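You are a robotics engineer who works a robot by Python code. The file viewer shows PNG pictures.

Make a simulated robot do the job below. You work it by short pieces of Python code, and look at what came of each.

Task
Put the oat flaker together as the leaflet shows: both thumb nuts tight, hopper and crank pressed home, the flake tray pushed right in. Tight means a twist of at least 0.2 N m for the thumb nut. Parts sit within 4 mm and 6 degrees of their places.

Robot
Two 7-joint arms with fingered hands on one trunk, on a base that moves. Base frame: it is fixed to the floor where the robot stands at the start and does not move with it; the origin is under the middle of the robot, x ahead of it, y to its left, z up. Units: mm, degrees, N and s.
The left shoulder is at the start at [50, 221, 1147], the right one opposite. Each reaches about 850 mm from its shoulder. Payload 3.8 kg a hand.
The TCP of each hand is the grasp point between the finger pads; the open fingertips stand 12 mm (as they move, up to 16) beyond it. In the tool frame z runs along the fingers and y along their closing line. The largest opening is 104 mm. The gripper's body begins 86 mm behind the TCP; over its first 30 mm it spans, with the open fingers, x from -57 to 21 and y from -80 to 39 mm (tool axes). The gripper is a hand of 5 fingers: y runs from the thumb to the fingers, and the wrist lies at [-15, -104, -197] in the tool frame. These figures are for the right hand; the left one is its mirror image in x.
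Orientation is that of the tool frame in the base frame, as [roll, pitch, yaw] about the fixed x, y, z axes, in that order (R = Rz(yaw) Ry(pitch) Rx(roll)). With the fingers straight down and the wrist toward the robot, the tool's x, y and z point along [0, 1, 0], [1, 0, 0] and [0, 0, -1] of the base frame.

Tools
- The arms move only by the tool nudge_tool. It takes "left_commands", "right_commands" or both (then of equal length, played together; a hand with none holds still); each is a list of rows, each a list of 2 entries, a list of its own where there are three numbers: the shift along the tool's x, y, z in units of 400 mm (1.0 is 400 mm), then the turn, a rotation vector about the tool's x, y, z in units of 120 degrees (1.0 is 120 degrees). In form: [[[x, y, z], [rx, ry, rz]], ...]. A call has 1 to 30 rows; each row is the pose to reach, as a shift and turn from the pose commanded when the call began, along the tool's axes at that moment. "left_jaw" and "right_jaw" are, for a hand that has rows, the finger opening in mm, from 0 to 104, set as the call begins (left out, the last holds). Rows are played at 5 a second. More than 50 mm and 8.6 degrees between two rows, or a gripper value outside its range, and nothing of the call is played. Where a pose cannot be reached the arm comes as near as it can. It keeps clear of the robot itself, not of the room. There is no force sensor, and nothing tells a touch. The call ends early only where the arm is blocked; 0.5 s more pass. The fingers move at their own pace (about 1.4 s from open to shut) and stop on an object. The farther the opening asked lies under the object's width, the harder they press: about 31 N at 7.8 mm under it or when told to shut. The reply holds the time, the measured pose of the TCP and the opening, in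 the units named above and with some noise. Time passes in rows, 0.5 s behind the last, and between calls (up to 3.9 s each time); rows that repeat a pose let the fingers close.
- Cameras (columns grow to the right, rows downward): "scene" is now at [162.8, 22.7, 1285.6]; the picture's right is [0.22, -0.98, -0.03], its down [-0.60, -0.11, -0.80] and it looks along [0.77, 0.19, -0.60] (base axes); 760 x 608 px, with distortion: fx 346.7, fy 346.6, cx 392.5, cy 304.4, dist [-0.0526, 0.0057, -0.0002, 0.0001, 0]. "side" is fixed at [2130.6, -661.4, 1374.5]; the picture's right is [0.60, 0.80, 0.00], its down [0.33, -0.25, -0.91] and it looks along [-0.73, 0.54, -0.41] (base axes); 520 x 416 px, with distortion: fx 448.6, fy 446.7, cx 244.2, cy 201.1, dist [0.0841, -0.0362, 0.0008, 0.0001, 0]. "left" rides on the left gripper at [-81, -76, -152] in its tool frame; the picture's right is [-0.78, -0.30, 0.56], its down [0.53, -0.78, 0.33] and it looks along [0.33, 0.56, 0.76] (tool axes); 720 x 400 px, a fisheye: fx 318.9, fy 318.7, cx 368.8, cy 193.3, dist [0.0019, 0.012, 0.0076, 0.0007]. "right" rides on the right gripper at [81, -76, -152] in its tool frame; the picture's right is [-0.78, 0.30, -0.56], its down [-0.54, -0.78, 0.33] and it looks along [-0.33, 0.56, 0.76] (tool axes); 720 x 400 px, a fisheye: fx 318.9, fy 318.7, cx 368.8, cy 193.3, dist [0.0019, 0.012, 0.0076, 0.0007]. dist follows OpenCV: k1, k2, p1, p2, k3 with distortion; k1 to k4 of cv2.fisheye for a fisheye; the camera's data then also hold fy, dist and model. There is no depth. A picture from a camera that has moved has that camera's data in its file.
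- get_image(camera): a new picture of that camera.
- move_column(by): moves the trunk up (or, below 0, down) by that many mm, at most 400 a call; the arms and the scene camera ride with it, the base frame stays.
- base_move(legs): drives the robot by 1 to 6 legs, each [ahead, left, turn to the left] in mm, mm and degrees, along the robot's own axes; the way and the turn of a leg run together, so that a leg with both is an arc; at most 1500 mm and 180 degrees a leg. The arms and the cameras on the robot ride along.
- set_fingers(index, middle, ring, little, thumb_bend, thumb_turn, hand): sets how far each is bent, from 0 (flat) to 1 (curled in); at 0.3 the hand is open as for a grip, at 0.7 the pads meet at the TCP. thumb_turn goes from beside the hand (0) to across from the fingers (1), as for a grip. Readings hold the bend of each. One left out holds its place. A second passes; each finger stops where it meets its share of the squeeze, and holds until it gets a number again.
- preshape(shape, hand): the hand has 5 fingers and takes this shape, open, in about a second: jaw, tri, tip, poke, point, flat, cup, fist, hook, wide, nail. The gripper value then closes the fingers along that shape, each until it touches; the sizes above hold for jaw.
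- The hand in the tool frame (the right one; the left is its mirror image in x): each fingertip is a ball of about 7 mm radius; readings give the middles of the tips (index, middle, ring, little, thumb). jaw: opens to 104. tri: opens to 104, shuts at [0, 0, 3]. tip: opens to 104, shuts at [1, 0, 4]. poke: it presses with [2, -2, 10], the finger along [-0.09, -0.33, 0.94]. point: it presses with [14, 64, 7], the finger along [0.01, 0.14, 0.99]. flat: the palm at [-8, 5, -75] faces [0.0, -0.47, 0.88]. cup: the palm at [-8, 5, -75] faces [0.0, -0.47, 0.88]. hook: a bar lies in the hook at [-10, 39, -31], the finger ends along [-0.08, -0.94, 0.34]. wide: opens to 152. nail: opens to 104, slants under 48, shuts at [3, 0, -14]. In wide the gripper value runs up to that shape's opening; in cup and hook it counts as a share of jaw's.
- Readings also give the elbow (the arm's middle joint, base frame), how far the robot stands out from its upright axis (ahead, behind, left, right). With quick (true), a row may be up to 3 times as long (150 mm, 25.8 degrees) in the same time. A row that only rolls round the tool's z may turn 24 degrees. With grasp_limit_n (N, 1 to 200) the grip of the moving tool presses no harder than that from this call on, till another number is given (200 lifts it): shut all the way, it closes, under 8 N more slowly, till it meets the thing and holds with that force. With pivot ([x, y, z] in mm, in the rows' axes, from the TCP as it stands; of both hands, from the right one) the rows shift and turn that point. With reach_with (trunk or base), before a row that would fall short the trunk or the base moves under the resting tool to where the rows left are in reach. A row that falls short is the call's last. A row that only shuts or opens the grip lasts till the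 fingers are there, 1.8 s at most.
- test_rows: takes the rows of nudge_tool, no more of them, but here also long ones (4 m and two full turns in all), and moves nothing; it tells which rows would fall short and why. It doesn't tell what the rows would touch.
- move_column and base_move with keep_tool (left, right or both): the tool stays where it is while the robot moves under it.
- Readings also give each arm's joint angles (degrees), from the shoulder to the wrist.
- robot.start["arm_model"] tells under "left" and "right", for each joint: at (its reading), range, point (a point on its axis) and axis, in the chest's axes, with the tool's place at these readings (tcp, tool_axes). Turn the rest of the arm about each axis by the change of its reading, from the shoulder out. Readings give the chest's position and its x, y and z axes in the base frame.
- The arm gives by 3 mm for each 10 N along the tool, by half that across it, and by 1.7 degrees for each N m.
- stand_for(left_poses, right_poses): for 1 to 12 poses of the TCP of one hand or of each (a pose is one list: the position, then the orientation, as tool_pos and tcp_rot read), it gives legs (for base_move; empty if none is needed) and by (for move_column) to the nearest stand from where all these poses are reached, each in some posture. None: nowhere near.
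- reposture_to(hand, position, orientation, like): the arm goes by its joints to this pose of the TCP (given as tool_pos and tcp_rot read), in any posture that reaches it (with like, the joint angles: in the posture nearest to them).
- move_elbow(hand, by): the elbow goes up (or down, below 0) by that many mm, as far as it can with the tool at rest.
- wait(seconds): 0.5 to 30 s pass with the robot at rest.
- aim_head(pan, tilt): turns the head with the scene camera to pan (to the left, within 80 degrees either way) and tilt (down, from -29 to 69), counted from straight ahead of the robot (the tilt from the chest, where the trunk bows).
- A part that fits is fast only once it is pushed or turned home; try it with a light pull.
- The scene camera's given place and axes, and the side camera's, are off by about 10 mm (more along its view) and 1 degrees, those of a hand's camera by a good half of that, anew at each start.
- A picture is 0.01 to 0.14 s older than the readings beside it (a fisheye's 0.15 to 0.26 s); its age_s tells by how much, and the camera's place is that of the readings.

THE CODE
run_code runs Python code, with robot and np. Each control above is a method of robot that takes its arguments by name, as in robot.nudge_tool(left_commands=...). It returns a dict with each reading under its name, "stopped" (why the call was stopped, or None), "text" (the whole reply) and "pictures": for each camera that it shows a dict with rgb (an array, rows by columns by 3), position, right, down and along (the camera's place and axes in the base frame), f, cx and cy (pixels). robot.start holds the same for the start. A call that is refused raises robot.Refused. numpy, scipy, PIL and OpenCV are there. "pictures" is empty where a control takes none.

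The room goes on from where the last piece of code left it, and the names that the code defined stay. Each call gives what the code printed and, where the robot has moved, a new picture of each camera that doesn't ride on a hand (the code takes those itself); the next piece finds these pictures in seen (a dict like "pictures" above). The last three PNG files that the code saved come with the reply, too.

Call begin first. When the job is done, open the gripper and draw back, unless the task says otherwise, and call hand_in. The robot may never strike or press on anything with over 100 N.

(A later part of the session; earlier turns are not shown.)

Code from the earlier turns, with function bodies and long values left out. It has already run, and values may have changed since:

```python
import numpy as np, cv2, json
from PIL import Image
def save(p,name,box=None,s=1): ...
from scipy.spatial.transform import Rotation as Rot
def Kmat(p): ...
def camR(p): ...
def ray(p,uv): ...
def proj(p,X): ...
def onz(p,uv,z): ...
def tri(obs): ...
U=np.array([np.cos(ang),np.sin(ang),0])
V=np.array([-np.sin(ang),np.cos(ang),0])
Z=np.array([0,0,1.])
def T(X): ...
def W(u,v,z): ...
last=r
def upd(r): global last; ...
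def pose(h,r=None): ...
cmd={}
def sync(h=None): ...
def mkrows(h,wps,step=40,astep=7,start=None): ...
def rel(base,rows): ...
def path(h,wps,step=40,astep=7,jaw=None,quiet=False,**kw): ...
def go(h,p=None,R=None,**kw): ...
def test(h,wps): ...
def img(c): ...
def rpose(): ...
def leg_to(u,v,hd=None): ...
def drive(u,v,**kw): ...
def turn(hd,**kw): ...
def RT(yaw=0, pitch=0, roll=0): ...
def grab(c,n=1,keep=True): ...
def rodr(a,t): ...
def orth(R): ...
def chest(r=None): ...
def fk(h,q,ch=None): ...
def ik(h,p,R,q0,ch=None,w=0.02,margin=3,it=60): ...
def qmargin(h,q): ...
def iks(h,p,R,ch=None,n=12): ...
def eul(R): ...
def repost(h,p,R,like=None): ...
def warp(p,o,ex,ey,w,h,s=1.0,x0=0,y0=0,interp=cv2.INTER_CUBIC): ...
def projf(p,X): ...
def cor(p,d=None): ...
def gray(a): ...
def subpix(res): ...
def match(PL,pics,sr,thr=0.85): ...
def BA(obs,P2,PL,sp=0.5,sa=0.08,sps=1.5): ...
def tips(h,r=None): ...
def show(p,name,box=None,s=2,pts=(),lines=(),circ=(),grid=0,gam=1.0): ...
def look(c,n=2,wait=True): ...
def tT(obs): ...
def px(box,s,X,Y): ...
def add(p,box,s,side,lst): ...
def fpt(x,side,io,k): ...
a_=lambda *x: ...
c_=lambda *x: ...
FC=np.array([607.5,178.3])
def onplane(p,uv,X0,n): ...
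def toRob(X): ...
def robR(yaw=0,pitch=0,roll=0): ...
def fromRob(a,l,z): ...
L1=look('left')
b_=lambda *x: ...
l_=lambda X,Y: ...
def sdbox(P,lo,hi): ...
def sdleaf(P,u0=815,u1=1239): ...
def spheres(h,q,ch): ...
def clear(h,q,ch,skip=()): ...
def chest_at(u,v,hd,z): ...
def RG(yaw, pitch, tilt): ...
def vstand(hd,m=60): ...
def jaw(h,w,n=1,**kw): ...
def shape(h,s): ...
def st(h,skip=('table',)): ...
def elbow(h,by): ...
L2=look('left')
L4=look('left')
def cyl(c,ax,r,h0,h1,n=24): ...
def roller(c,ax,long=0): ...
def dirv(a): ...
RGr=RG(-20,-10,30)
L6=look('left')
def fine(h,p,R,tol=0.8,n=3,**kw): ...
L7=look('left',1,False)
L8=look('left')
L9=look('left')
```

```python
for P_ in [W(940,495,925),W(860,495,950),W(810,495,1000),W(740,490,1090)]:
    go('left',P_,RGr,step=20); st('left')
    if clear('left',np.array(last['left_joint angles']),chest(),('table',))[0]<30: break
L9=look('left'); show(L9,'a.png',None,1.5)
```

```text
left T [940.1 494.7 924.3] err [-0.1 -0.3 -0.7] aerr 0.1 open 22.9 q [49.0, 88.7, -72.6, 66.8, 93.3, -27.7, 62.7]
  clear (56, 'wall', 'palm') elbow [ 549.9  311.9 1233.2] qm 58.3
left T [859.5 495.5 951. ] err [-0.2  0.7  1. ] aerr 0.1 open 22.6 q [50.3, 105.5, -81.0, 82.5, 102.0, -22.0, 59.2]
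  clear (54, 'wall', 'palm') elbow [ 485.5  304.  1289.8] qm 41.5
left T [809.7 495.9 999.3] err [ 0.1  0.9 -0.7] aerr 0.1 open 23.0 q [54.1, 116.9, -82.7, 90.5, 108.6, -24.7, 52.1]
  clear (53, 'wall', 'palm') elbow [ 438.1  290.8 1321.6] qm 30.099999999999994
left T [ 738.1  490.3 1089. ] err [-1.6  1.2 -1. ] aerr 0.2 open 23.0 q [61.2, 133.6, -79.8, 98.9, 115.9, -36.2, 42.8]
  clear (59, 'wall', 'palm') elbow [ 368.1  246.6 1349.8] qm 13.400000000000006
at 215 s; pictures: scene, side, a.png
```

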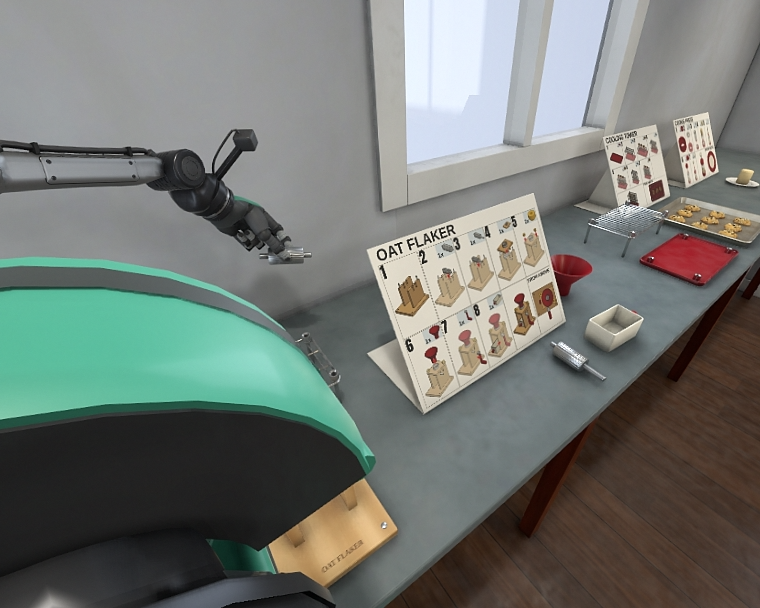

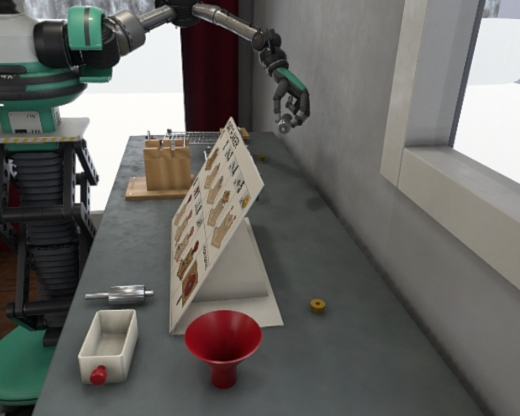

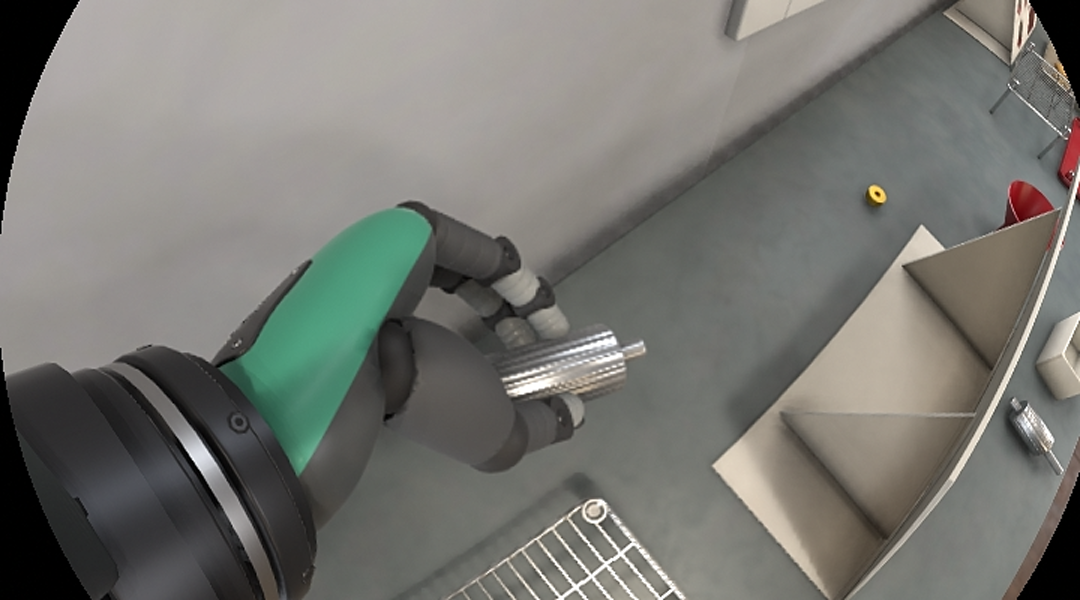

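```python
drive(485,-580); print(T(pose('left')[0])); st('left')
RGp=RG(-50,-10,30)
wps=[(W(880,70,1060),RGp),(W(900,100,900),RGp)]
print(test('left',wps))
drive(600,-560) if False else None
q=np.array(last['left_joint angles'])
for P_,R in wps:
    q,e=ik('left',P_,R,q); print(q,e,clear('left',q,chest(),('table',)),T(fk('left',q)[2][3]))
```

```text
robot [ 490.2 -575.9] -28.2
[ 723.2  117.9 1087.8]
  clear (73, 'flaker', 'palm') elbow [ 353.1 -126.1 1348.6] qm 13.5
every row is in reach
left fingertips at the last pose, as now bent (base frame): [[1257.0, -325.0, 900.0], [1254.0, -310.0, 890.0], [1229.0, -265.0, 946.0], [1226.0, -253.0, 945.0], [1219.0, -324.0, 902.0]]
[ 66.2 103.1 -72.5  77.1 118.8 -49.9  17. ] 0.014179350794448856 (142, 'leaf', 'palm') [ 472.6  -64.3 1274.8]
[ 49.8  84.1 -77.1  51.9 143.5 -38.4  -9.3] 0.02037078852063469 (39, 'leaf', 'palm') [ 550.8  -66.3 1214.4]
at 218 s; pictures: scene, side
```

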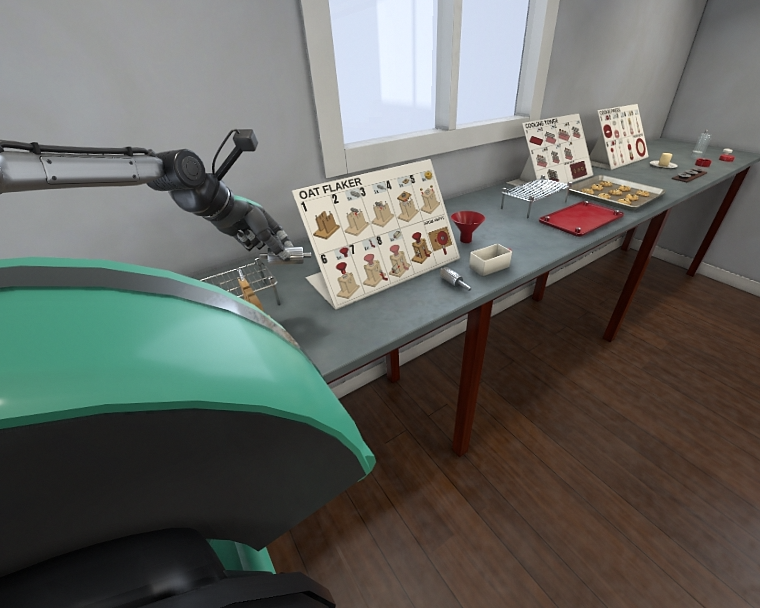

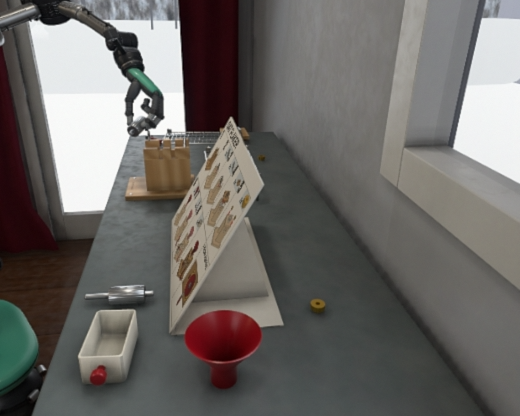

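```python
go('left',W(880,70,1060),RGp,step=20,astep=4); st('left')
go('left',W(900,95,905),RGp,step=15); st('left')
fine('left',W(900,95,886),RGp,step=5)
for z in (884,882.5,881.5):
    go('left',cmd['left'][0]+Z*(z-pose('left')[0][2]) if z==884 else cmd['left'][0]-Z*1.3,RGp,quiet=True); upd(robot.wait(seconds=0.5)); print(T(pose('left')[0]),T(cmd['left'][0]),last['left_fingertips'])
La=look('left')
Image.fromarray(np.hstack([show(L8,None,(280,130,480,380),3),show(La,None,(280,130,480,380),3)])).save('a.png')
```

```text
left T [ 880.9   68.5 1061.5] err [ 0.1 -1.8  1.5] aerr 0.4 open 22.4 q [65.7, 103.1, -71.8, 77.2, 118.4, -50.0, 17.5]
  clear (146, 'leaf', 'palm') elbow [ 470.7  -66.8 1275.8] qm 43.900000000000006
left T [901.   95.1 907. ] err [ 1.  -0.4  2. ] aerr 0.1 open 0.0 q [57.5, 85.4, -85.4, 54.1, 143.6, -37.7, -8.0]
  clear (47, 'leaf', 'palm') elbow [ 550.3  -64.3 1223.1] qm 20.400000000000006
left T [900.2  94.8 885.9] err [ 0.2 -0.2 -0.1] aerr 0.1 open 0.0 q [54.7, 83.3, -85.3, 51.7, 147.7, -36.5, -11.7]
[900.   94.3 884.6] [899.4  94.7 883.4] [[-5.8, 6.8, 4.0], [8.6, 2.8, 3.3], [24.9, -4.5, -65.7], [37.2, -6.0, -70.5], [0.5, -0.5, 2.1]]
[899.6  94.9 883.3] [899.4  94.7 882.1] [[-5.8, 6.8, 4.0], [8.6, 2.8, 3.3], [24.9, -4.5, -65.7], [37.2, -6.0, -70.5], [0.5, -0.5, 2.1]]
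[899.7  94.9 882.9] [899.4  94.7 880.8] [[-5.8, 6.8, 4.0], [8.6, 2.8, 3.3], [24.9, -4.5, -65.7], [37.2, -6.0, -70.5], [0.5, -0.5, 2.1]]
at 230 s; pictures: scene, side, a.png
```

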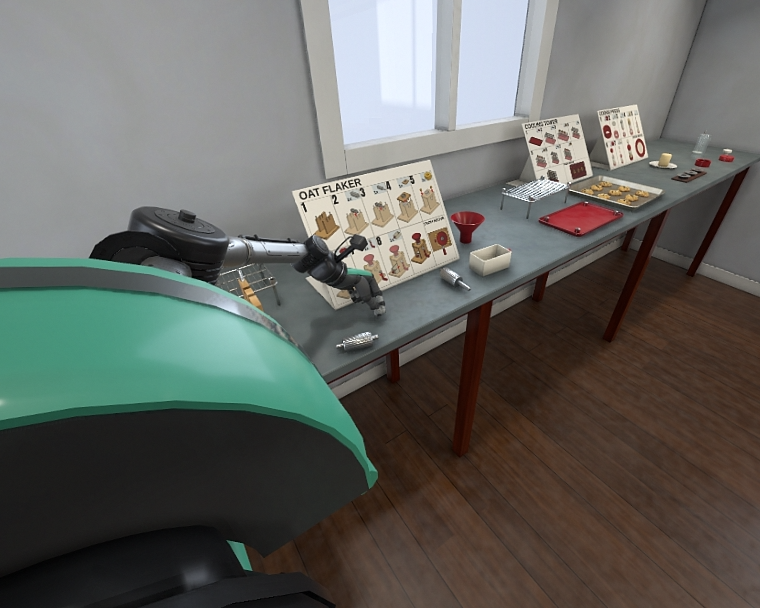

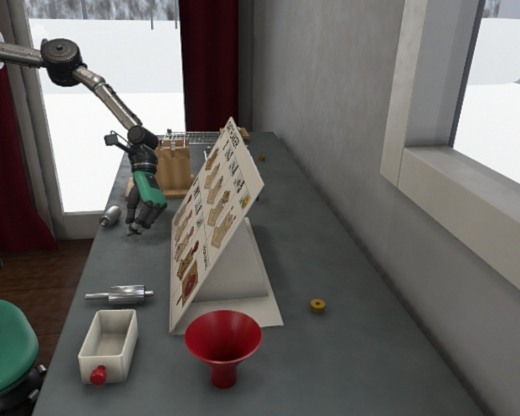

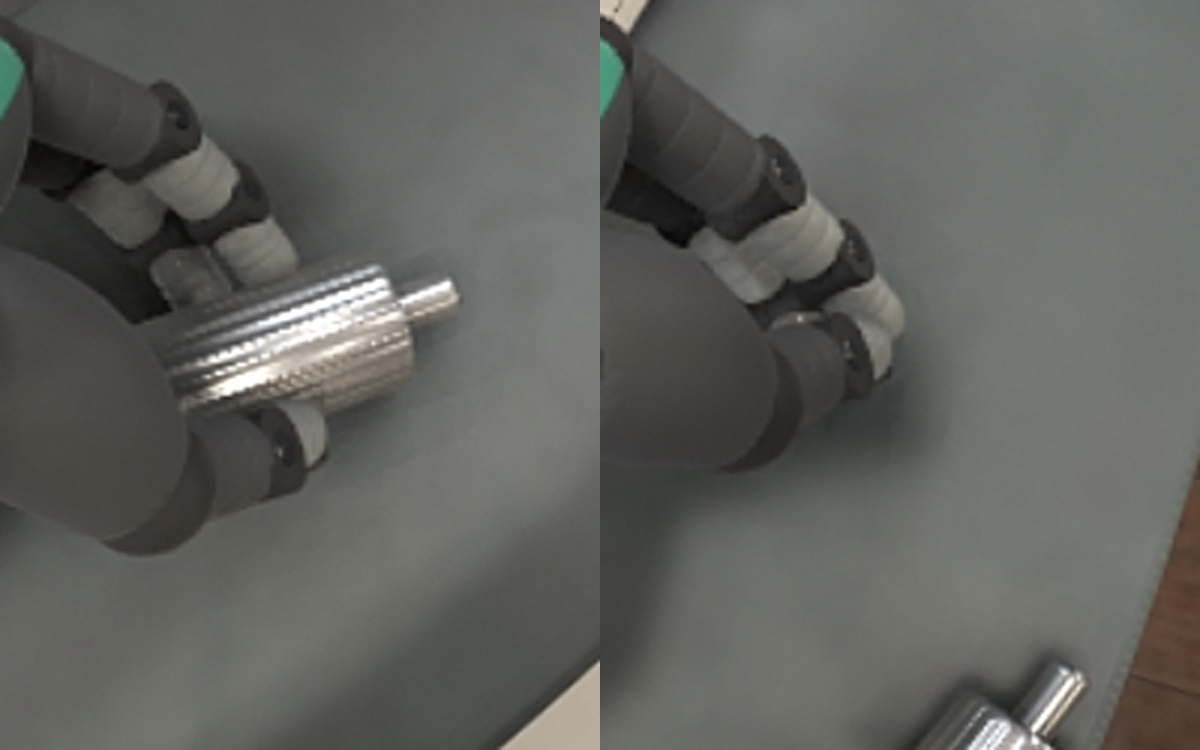

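```python
Lb=look('left',1,False); Sb=look('scene',1,False)
Image.fromarray(np.hstack([show(La,None,(330,300,500,400),4),show(Lb,None,(330,300,500,400),4)])).save('a.png')
show(Sb,'b.png',(310,300,410,380),10,grid=10)
print(last['time_s'])
```

```text
229.8
at 230 s; pictures: a.png, b.png
```

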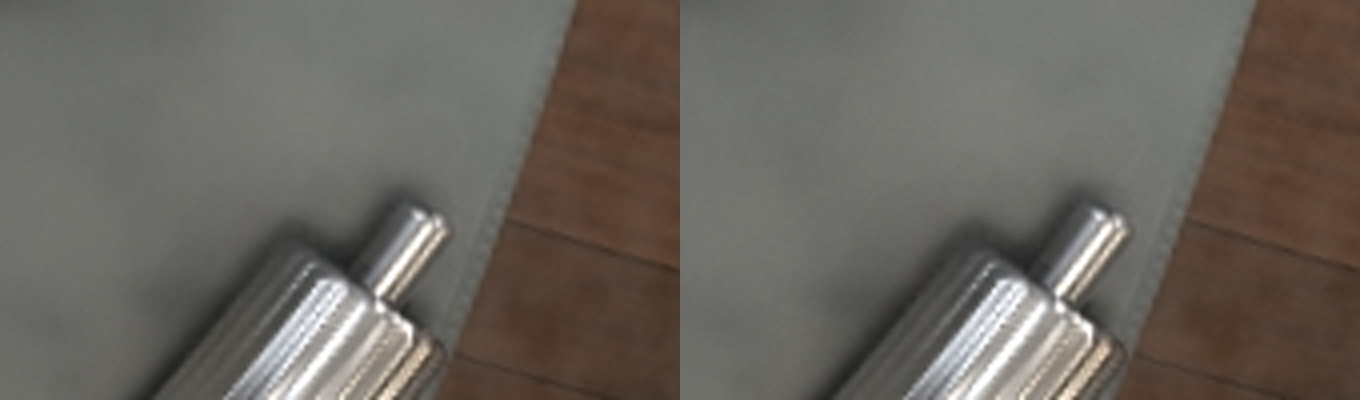

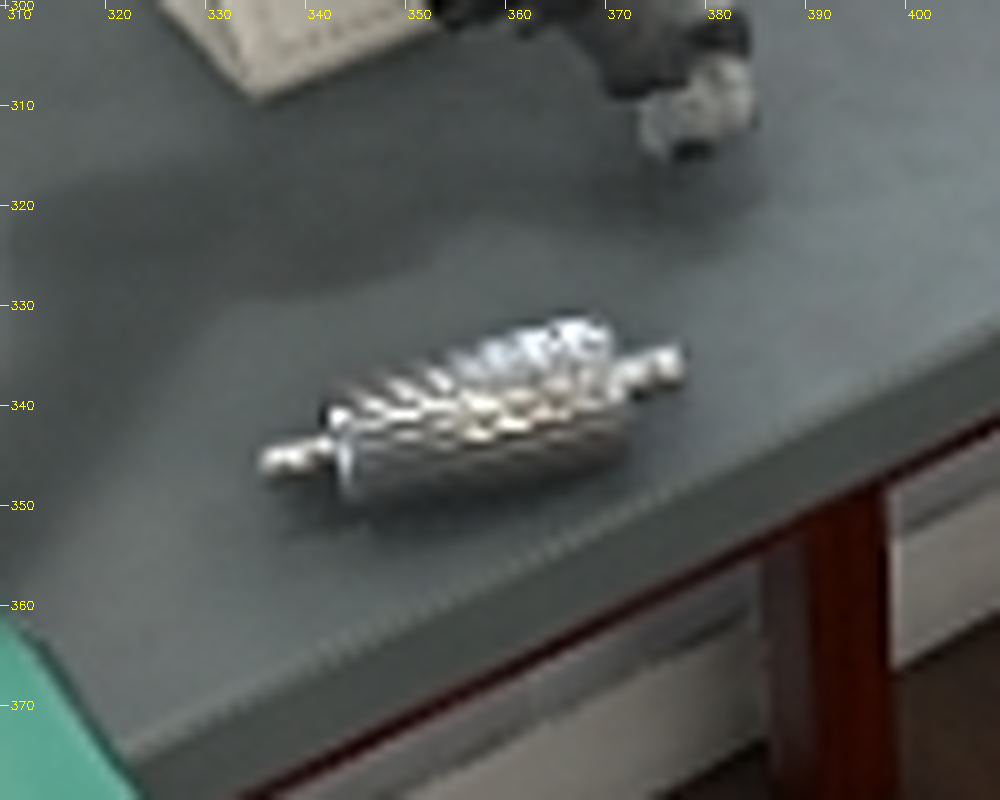

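```python
a,b=onz(Sb,px((310,300),10,262,462),875.5),onz(Sb,px((310,300),10,680,362),875.5); print(T(a),T(b),np.linalg.norm(a-b))
tT([(Sb,px((310,300),10,680,362)),(Lb,px((330,300),4,1108-680,212))])
c=T((a+b)/2); an=np.degrees(np.arctan2((b-a)@V,(b-a)@U)); print(c,an)
go('left',W(900,80,980),RGp,step=20,jaw=70)
R1=RG(an,0,0); wp=(W(c[0]-45,c[1]+10,960),R1); print(test('left',[wp]))
go('left',*wp,step=20,astep=5); st('left')
Lc=look('left'); show(Lc,'a.png',(300,150,600,400),4,lines=roller((a+b)/2,b-a),grid=20)
```

```text
[765.6  54.8 875.5] [854.7  28.2 875.5] 92.9678662533677
[854.2  27.6 876.2] [0.2 0.2]
[810.2  41.5 875.5] -16.621266796614627
left T [899.8  77.7 981. ] err [-1.3 -1.9  1. ] aerr 0.1 open 70.7 q [60.6, 94.8, -77.8, 67.8, 127.2, -41.5, 7.9]
every row is in reach
left fingertips at the last pose, as now bent (base frame): [[1131.0, -273.0, 957.0], [1119.0, -262.0, 957.0], [1073.0, -284.0, 1017.0], [1064.0, -277.0, 1023.0], [1065.0, -327.0, 958.0]]
left T [766.5  51.4 962.2] err [ 1.2 -0.8  2.2] aerr 0.4 open 70.7 q [49.5, 114.9, -75.8, 114.1, 51.8, -56.0, 96.7]
  clear (71, 'flaker', 'palm') elbow [ 439.5  -84.9 1322.4] qm 29.900000000000006
at 235 s; pictures: scene, side, a.png
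```

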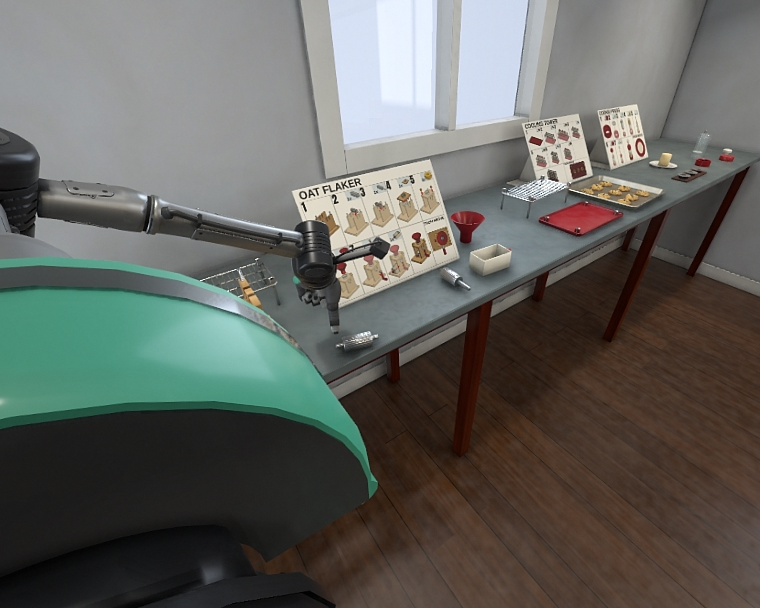

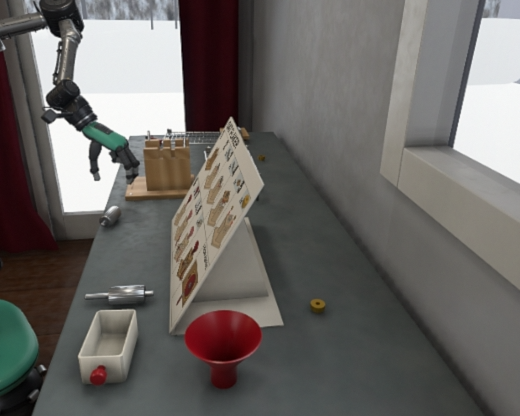

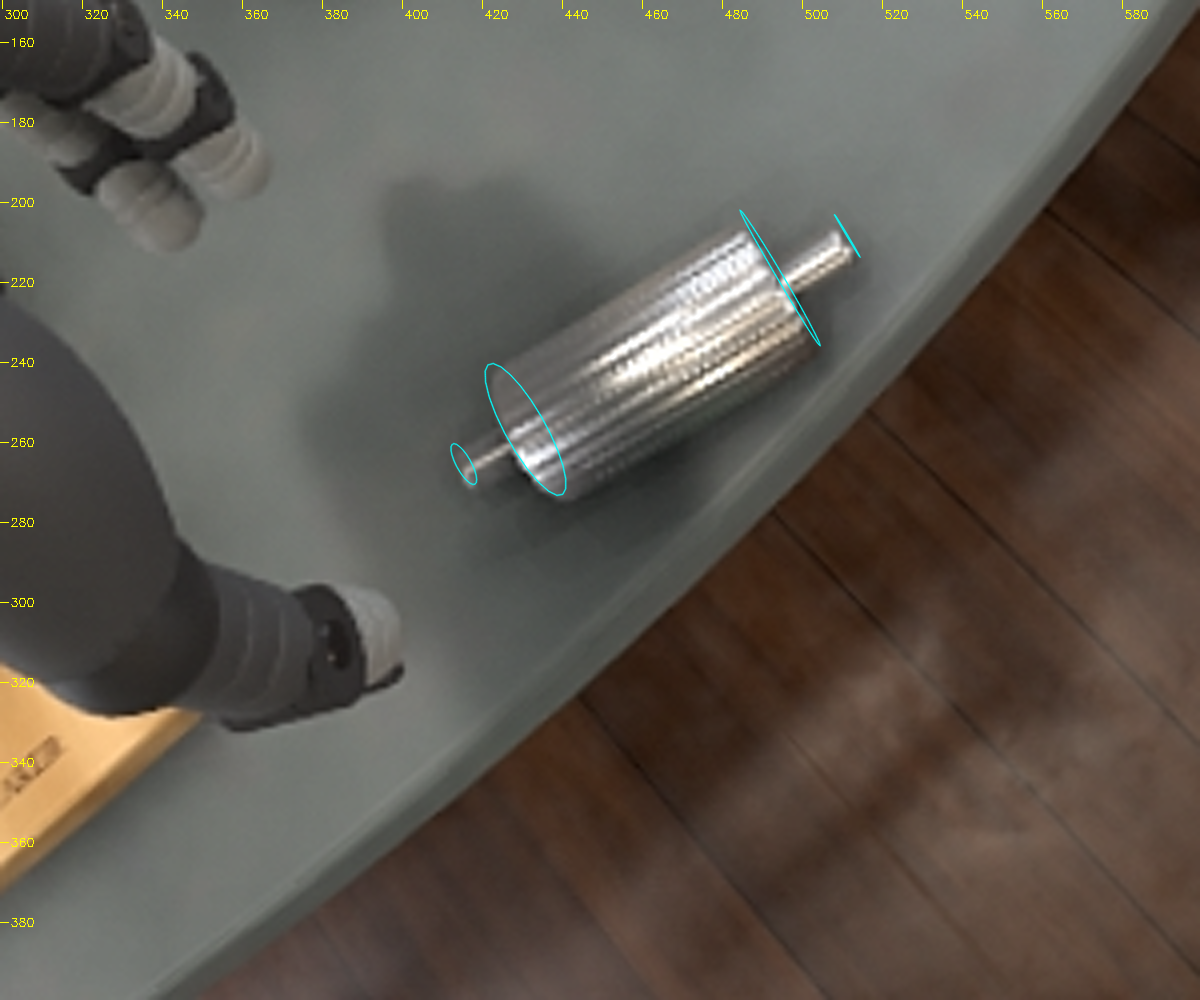

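```python
R1=RG(-17.2,0,0); C1=W(809.7,41,875.5)
go('left',C1+Z*60,R1,step=15,jaw=64)
Lc=look('left'); a=show(Lc,None,(280,130,500,380),3,lines=roller(C1,dirv(-17.2)))
fine('left',C1+Z*25,R1,step=10)
Ld=look('left'); b=show(Ld,None,(280,130,500,380),3,lines=roller(C1,dirv(-17.2)))
Image.fromarray(np.hstack([a,b])).save('a.png')
```

```text
left T [809.5  40.6 938.5] err [-0.4 -0.3  3. ] aerr 0.5 open 64.7 q [48.7, 105.1, -73.4, 108.1, 49.9, -59.7, 97.5]
left T [809.4  40.9 900.8] err [-0.3 -0.1  0.3] aerr 0.4 open 64.7 q [46.3, 101.8, -76.3, 105.6, 45.5, -56.3, 102.6]
at 242 s; pictures: scene, side, a.png
```

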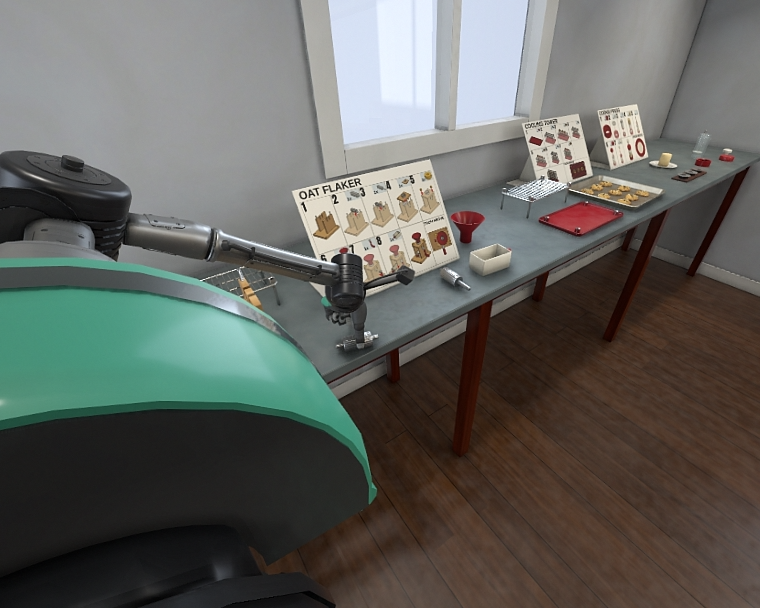

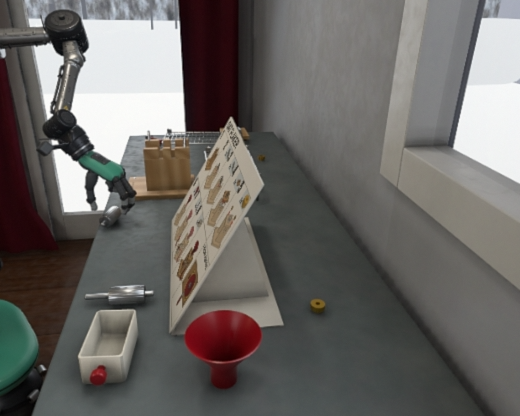

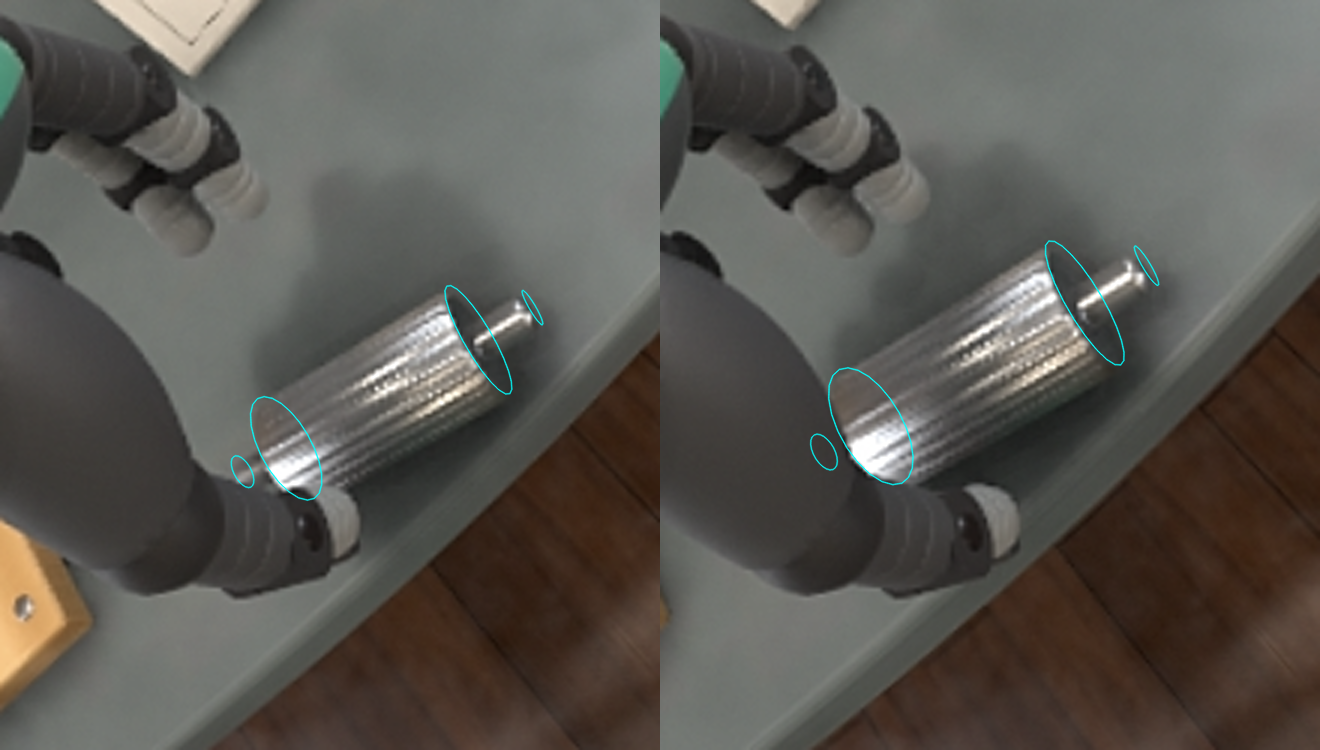

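```python
def roller(c,ax,long=0): return cyl(c,ax,16,-30,30)+cyl(c,ax,5,-46,46+long)
C1=W(809.2,41,874.5)
fine('left',C1+Z*3,R1,step=6)
go('left',cmd['left'][0]-Z*3.5,R1,step=2); upd(robot.wait(seconds=0.5)); print(T(pose('left')[0]),T(tips('left')))
jaw('left',40); jaw('left',0,grasp_limit_n=20); jaw('left',0,2); print(last['left_opening'],last['left_fingertips'],T(pose('left')[0]))
Le=look('left')
go('left',cmd['left'][0]+Z*10,R1,step=4)
Lf_=look('left'); print(last['left_opening'],last['left_fingertips'])
Image.fromarray(np.hstack([show(Le,None,(280,130,480,380),3,lines=roller(C1,dirv(-17.2))),show(Lf_,None,(280,130,480,380),3)])).save('a.png')
```

```text
left T [808.1  39.  877.2] err [-1.1 -2.  -0.3] aerr 0.4 open 64.7 q [44.8, 99.4, -77.9, 103.4, 42.8, -54.2, 105.1]
left T [808.2  40.3 874.8] err [ 0.1 -0.8  2. ] aerr 0.1 open 64.7 q [44.6, 99.0, -78.0, 103.3, 42.4, -54.7, 105.2]
[808.3  40.3 874.9] [[827.6  74.8 871.2]
 [812.3  79.8 870.7]
 [782.7  40.8 931.1]
 [771.4  42.5 937.9]
 [796.7   1.5 872.6]]
21.3 [[-10.1, 18.0, 3.6], [9.1, 18.0, 4.1], [24.6, -4.2, -66.1], [37.0, -5.4, -70.9], [-0.1, -20.4, 2.8]] [807.   40.3 872.4]
left T [805.5  39.4 884.1] err [-2.7 -0.3  1.3] aerr 0.1 open 21.3 q [44.9, 100.2, -77.2, 104.4, 43.3, -55.3, 104.3]
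21.3 [[-9.8, 17.6, 3.9], [9.1, 18.0, 4.1], [24.6, -4.2, -66.1], [37.0, -5.4, -70.9], [-0.1, -20.4, 2.8]]
at 254 s; pictures: scene, side, a.png
```

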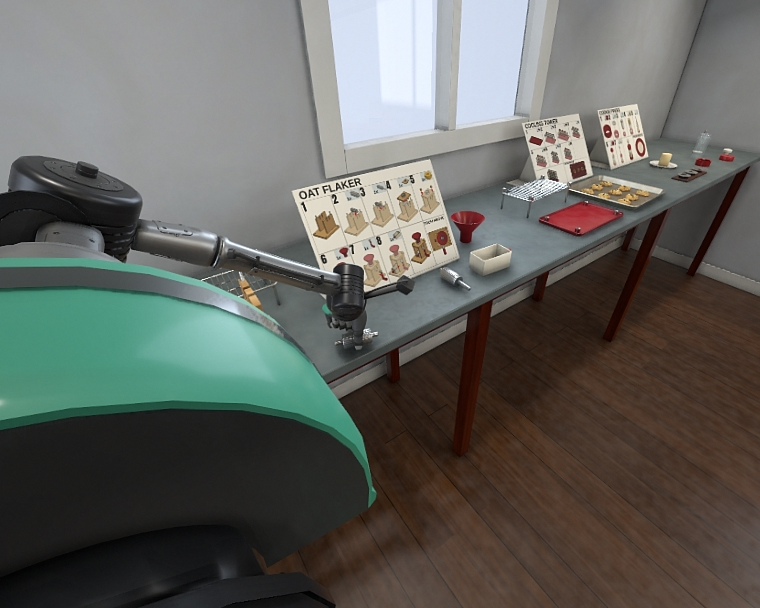

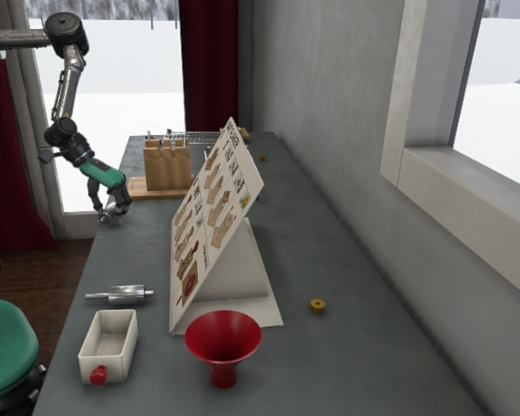

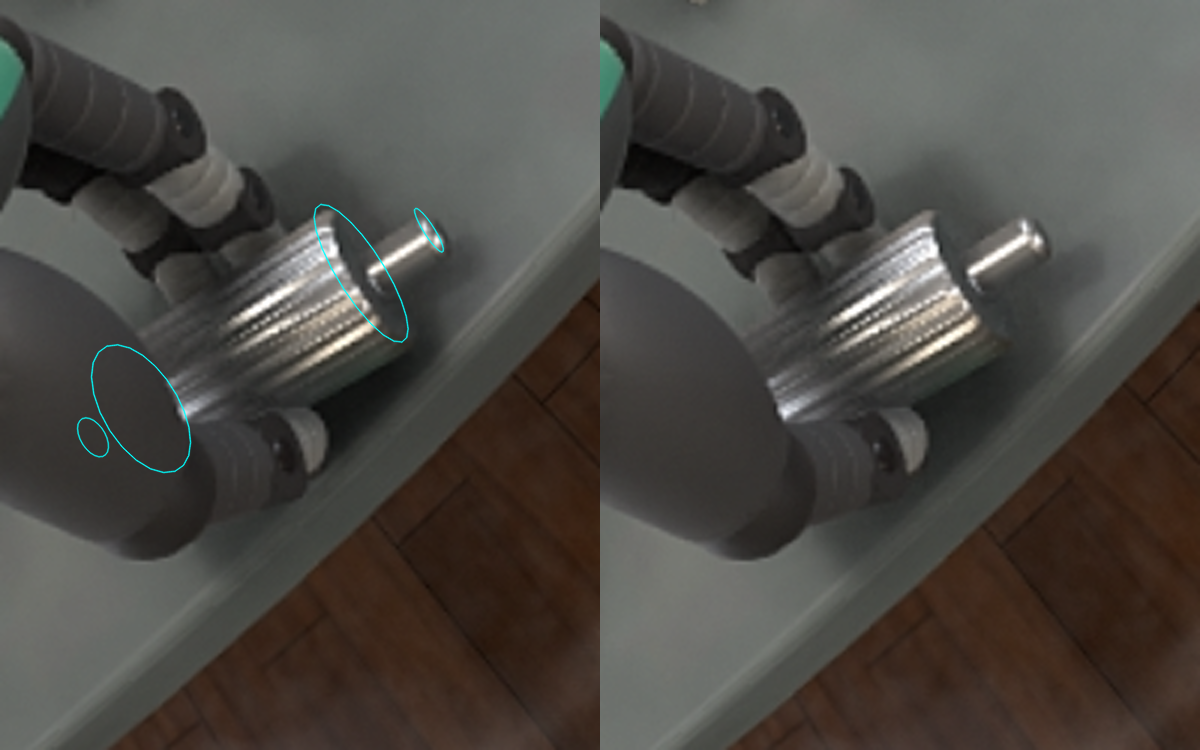

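```python
go('left',W(790,80,950),R1,step=15); print(last['left_fingertips'])
upd(robot.wait(seconds=3)); print(last['left_fingertips'])
go('left',W(740,90,1090),RG(-20,0,0),step=20); st('left')
Lg=look('left'); print(last['left_fingertips'])
Image.fromarray(np.hstack([show(Lf_,None,(280,130,480,380),3),show(Lg,None,(280,130,480,380),3)])).save('a.png')
r=upd(robot.base_move(legs=[leg_to(640,-480)],keep_tool='left')); sync(); print(T(pose('left')[0]),last['left_joint angles'],last['left_opening']); st('left')
```

```text
left T [789.1  77.7 953.5] err [-1.9 -1.5  3.5] aerr 0.1 open 21.3 q [46.9, 109.7, -73.0, 105.1, 54.0, -53.6, 91.9]
[[-9.4, 16.7, 4.3], [9.1, 18.0, 4.1], [24.6, -4.2, -66.1], [37.0, -5.4, -70.9], [-0.4, -21.5, 3.1]]
[[-9.4, 16.7, 4.3], [9.1, 18.0, 4.1], [24.6, -4.2, -66.1], [37.0, -5.4, -70.9], [-0.4, -21.5, 3.1]]
left T [ 740.9   86.8 1094. ] err [-0.7 -3.3  4. ] aerr 0.3 open 21.3 q [54.5, 128.2, -64.7, 112.1, 72.9, -58.6, 70.2]
  clear (113, 'flaker', 'palm') elbow [ 390.1 -111.7 1357.4] qm 18.80000000000001
[[-9.4, 16.7, 4.3], [7.7, 18.2, 4.5], [24.6, -4.2, -66.1], [37.0, -5.4, -70.9], [0.4, -20.7, 2.4]]
[ 741.5   88.6 1092.2] [68.2, 146.7, -74.7, 131.0, 71.7, -59.4, 67.6] 20.9
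  clear (111, 'flaker', 'palm') elbow [ 391.6 -120.  1352.3] qm 0.30000000000001137
at 265 s; pictures: scene, side, a.png
```

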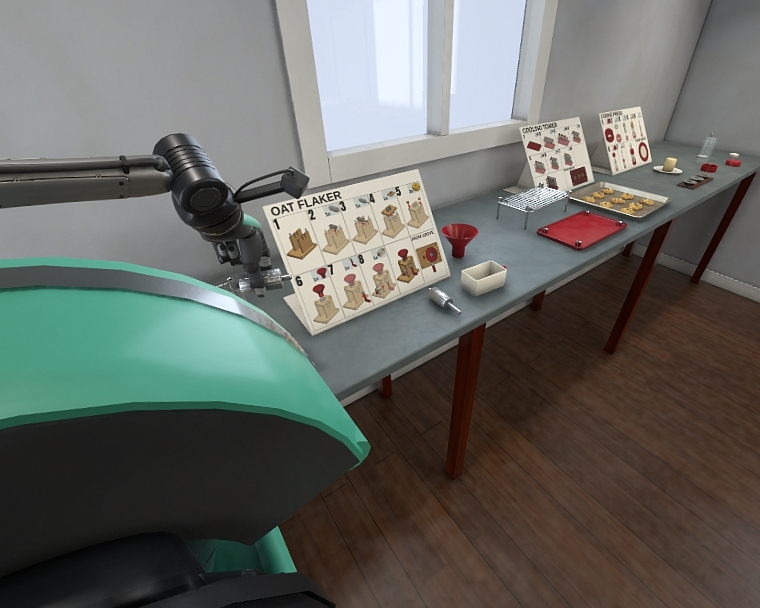

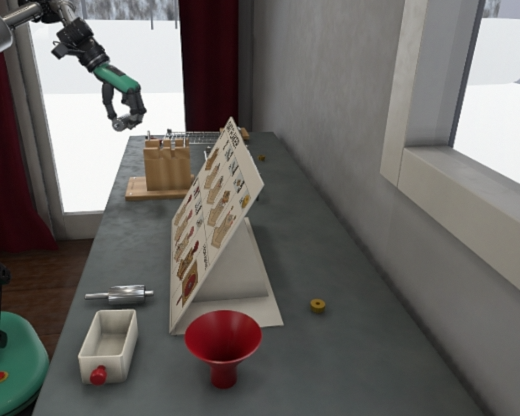

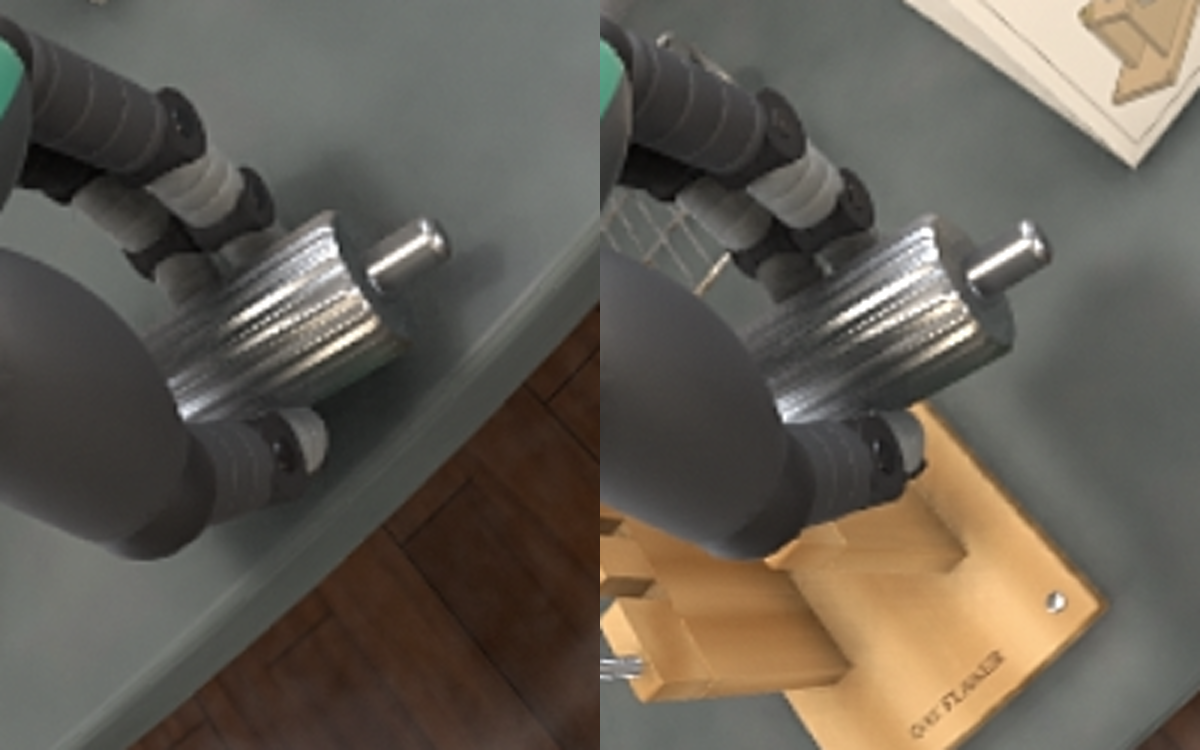

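```python
turn(15,keep_tool='left'); print(T(pose('left')[0]),last['left_joint angles'],last['left_opening']); st('left')
turn(61.1,keep_tool='left'); print(T(pose('left')[0]),last['left_joint angles'],last['left_opening']); st('left'); st('right')
upd(robot.aim_head(pan=0,tilt=35))
print(T(pose('right')[0]))
```

```text
robot [ 575.8 -520.2] 16.5
[ 725.9   92.  1094.6] [65.4, 60.4, -50.2, 104.9, 48.0, -90.6, 58.9] 20.0
  clear (106, 'flaker', 'palm') elbow [ 371.7  -66.4 1193. ] qm 24.400000000000006
robot [ 572.8 -518.9] 59.6
[ 738.2   88.8 1094.4] [84.5, -11.2, -63.4, 46.8, 43.4, -73.8, 34.7] 20.4
  clear (112, 'flaker', 'palm') elbow [ 445.6 -214.6 1223.8] qm 11.8
  clear (279, 'flaker', 'palm') elbow [1018.9 -517.7 1056.2] qm 0.0
[ 816.4  -56.4 1132.9]
at 279 s; pictures: scene, side
```

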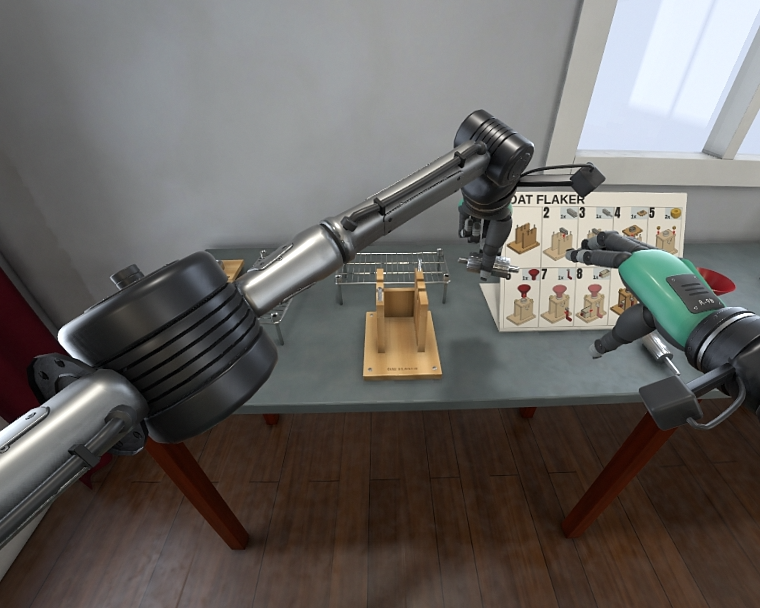

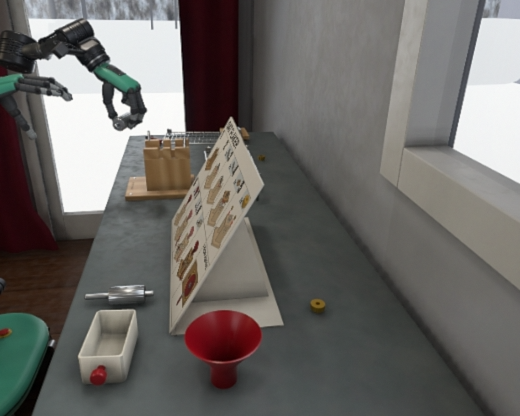

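```python
go('left',W(610,90,1090),RT(0,0),step=20)
r=upd(robot.base_move(legs=[leg_to(650,-390)],keep_tool='left')); sync(); print(T(np.r_[rpose()[:2],0]),rpose()[2])
go('left',W(607.5,194.8,1060),RT(0,0),step=20); st('left')
wp=(W(760,110,1000),RT(25,15,50)); print(test('right',[(W(850,60,1080),RT(20,25,25)),wp]))
q,e=ik('right',*wp,last['right_joint angles']); print(q,e,clear('right',q,chest()))
```

```text
left T [ 609.1   88.2 1089.4] err [-1.6 -1.2 -0.6] aerr 0.2 open 20.5 q [83.6, 11.4, -70.4, 73.3, 44.4, -84.2, 57.5]
[ 648.7 -394.     0. ] 60.0
left T [ 606.8  194.6 1060.6] err [-0.7  0.2  0.6] aerr 0.2 open 20.4 q [78.2, 26.7, -69.8, 89.2, 44.8, -83.5, 58.0]
  clear (59, 'flaker', 'palm') elbow [ 332.1  -95.4 1189.9] qm 31.5
every row is in reach
right fingertips at the last pose, as now bent (base frame): [[1117.0, -187.0, 1019.0], [1127.0, -183.0, 1006.0], [1141.0, -182.0, 996.0], [1165.0, -185.0, 996.0], [1114.0, -299.0, 984.0]]
[ 21.9  16.5  -1.4  92.2  78.8 -75.3  -9.1] 0.023665202906583624 (89, 'leaf', 'palm')
at 286 s; pictures: scene, side
```

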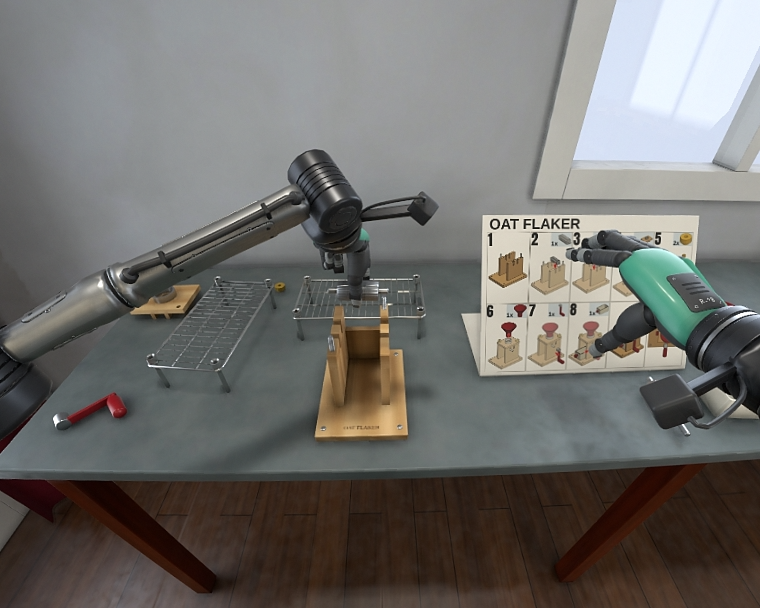

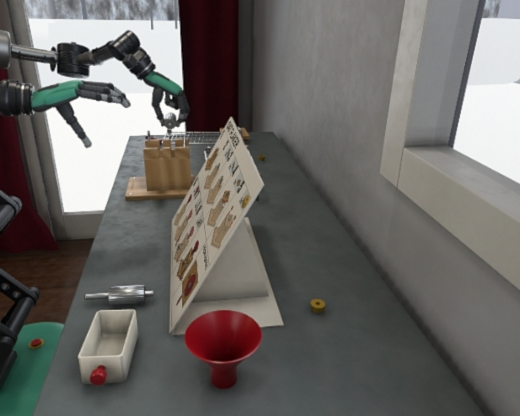

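```python
path('right',[(W(850,60,1080),RT(20,25,25)),(W(745,110,990),RT(25,15,55))],step=30,astep=6); st('right')
def flk(dz=0,du=0,dv=0):
    Ls=[]; f=lambda x,y,z:W(FC[0]+x+du,FC[1]+y+dv,z+dz)
    for x in (-46.5,-32.5,32.5,46.5):
        Ls.append([f(x,y,z) for y,z in [(-61.5,877),(-61.5,999),(-22,999),(-22,973),(-11,973),(-11,999),(11,999),(11,973),(22,973),(22,999),(61.5,999),(61.5,877)]])
    for x,y in ((-39.5,-49.5),(39.5,49.5)): Ls+=cyl(f(x,y,999),Z,4,0,26.5,12)
    return Ls
def inhand(h,c,ax):
    p,R=pose(h); return p+R@np.array(c,float),R@np.array(ax,float)
def views(lines,X,hw=(110,110,50),cams=('left','right','scene'),names=('a.png','b.png','c.png'),gam=1.0,pts=()):
    upd(robot.wait(seconds=0.5)); out={}
    for c,w,nm in zip(cams,hw,names):
        p=look(c,2,False); uv=projf(p,X)[0]; out[c]=p
        box=[max(0,int(uv[0]-w)),max(0,int(uv[1]-w)),int(uv[0]+w),int(uv[1]+w)]; s=max(1,int(round(1000/(2*w))))
        show(p,nm,box,s,lines=lines() if callable(lines) else lines,grid=20,gam=gam,pts=pts); print(c,box,s)
    return out
rc=[-1,-1,-2]; ra=[-1,0,0]
VW=views(lambda:flk()+roller(*inhand('left',rc,ra)),W(607,190,1025))
```

```text
right T [744.  109.7 990.7] err [-1.   0.2  0.7] aerr 0.1 open 103.8 q [27.8, 36.4, -25.8, 88.4, 106.2, -54.7, -12.6]
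  clear (82, 'gusset', 'palm') elbow [1037.4 -253.3 1038.3] qm 55.599999999999994
left [280, 152, 500, 372] 5
right [212, 8, 432, 228] 5
scene [308, 261, 408, 361] 10
at 290 s; pictures: scene, side, a.png, b.png, c.png
```

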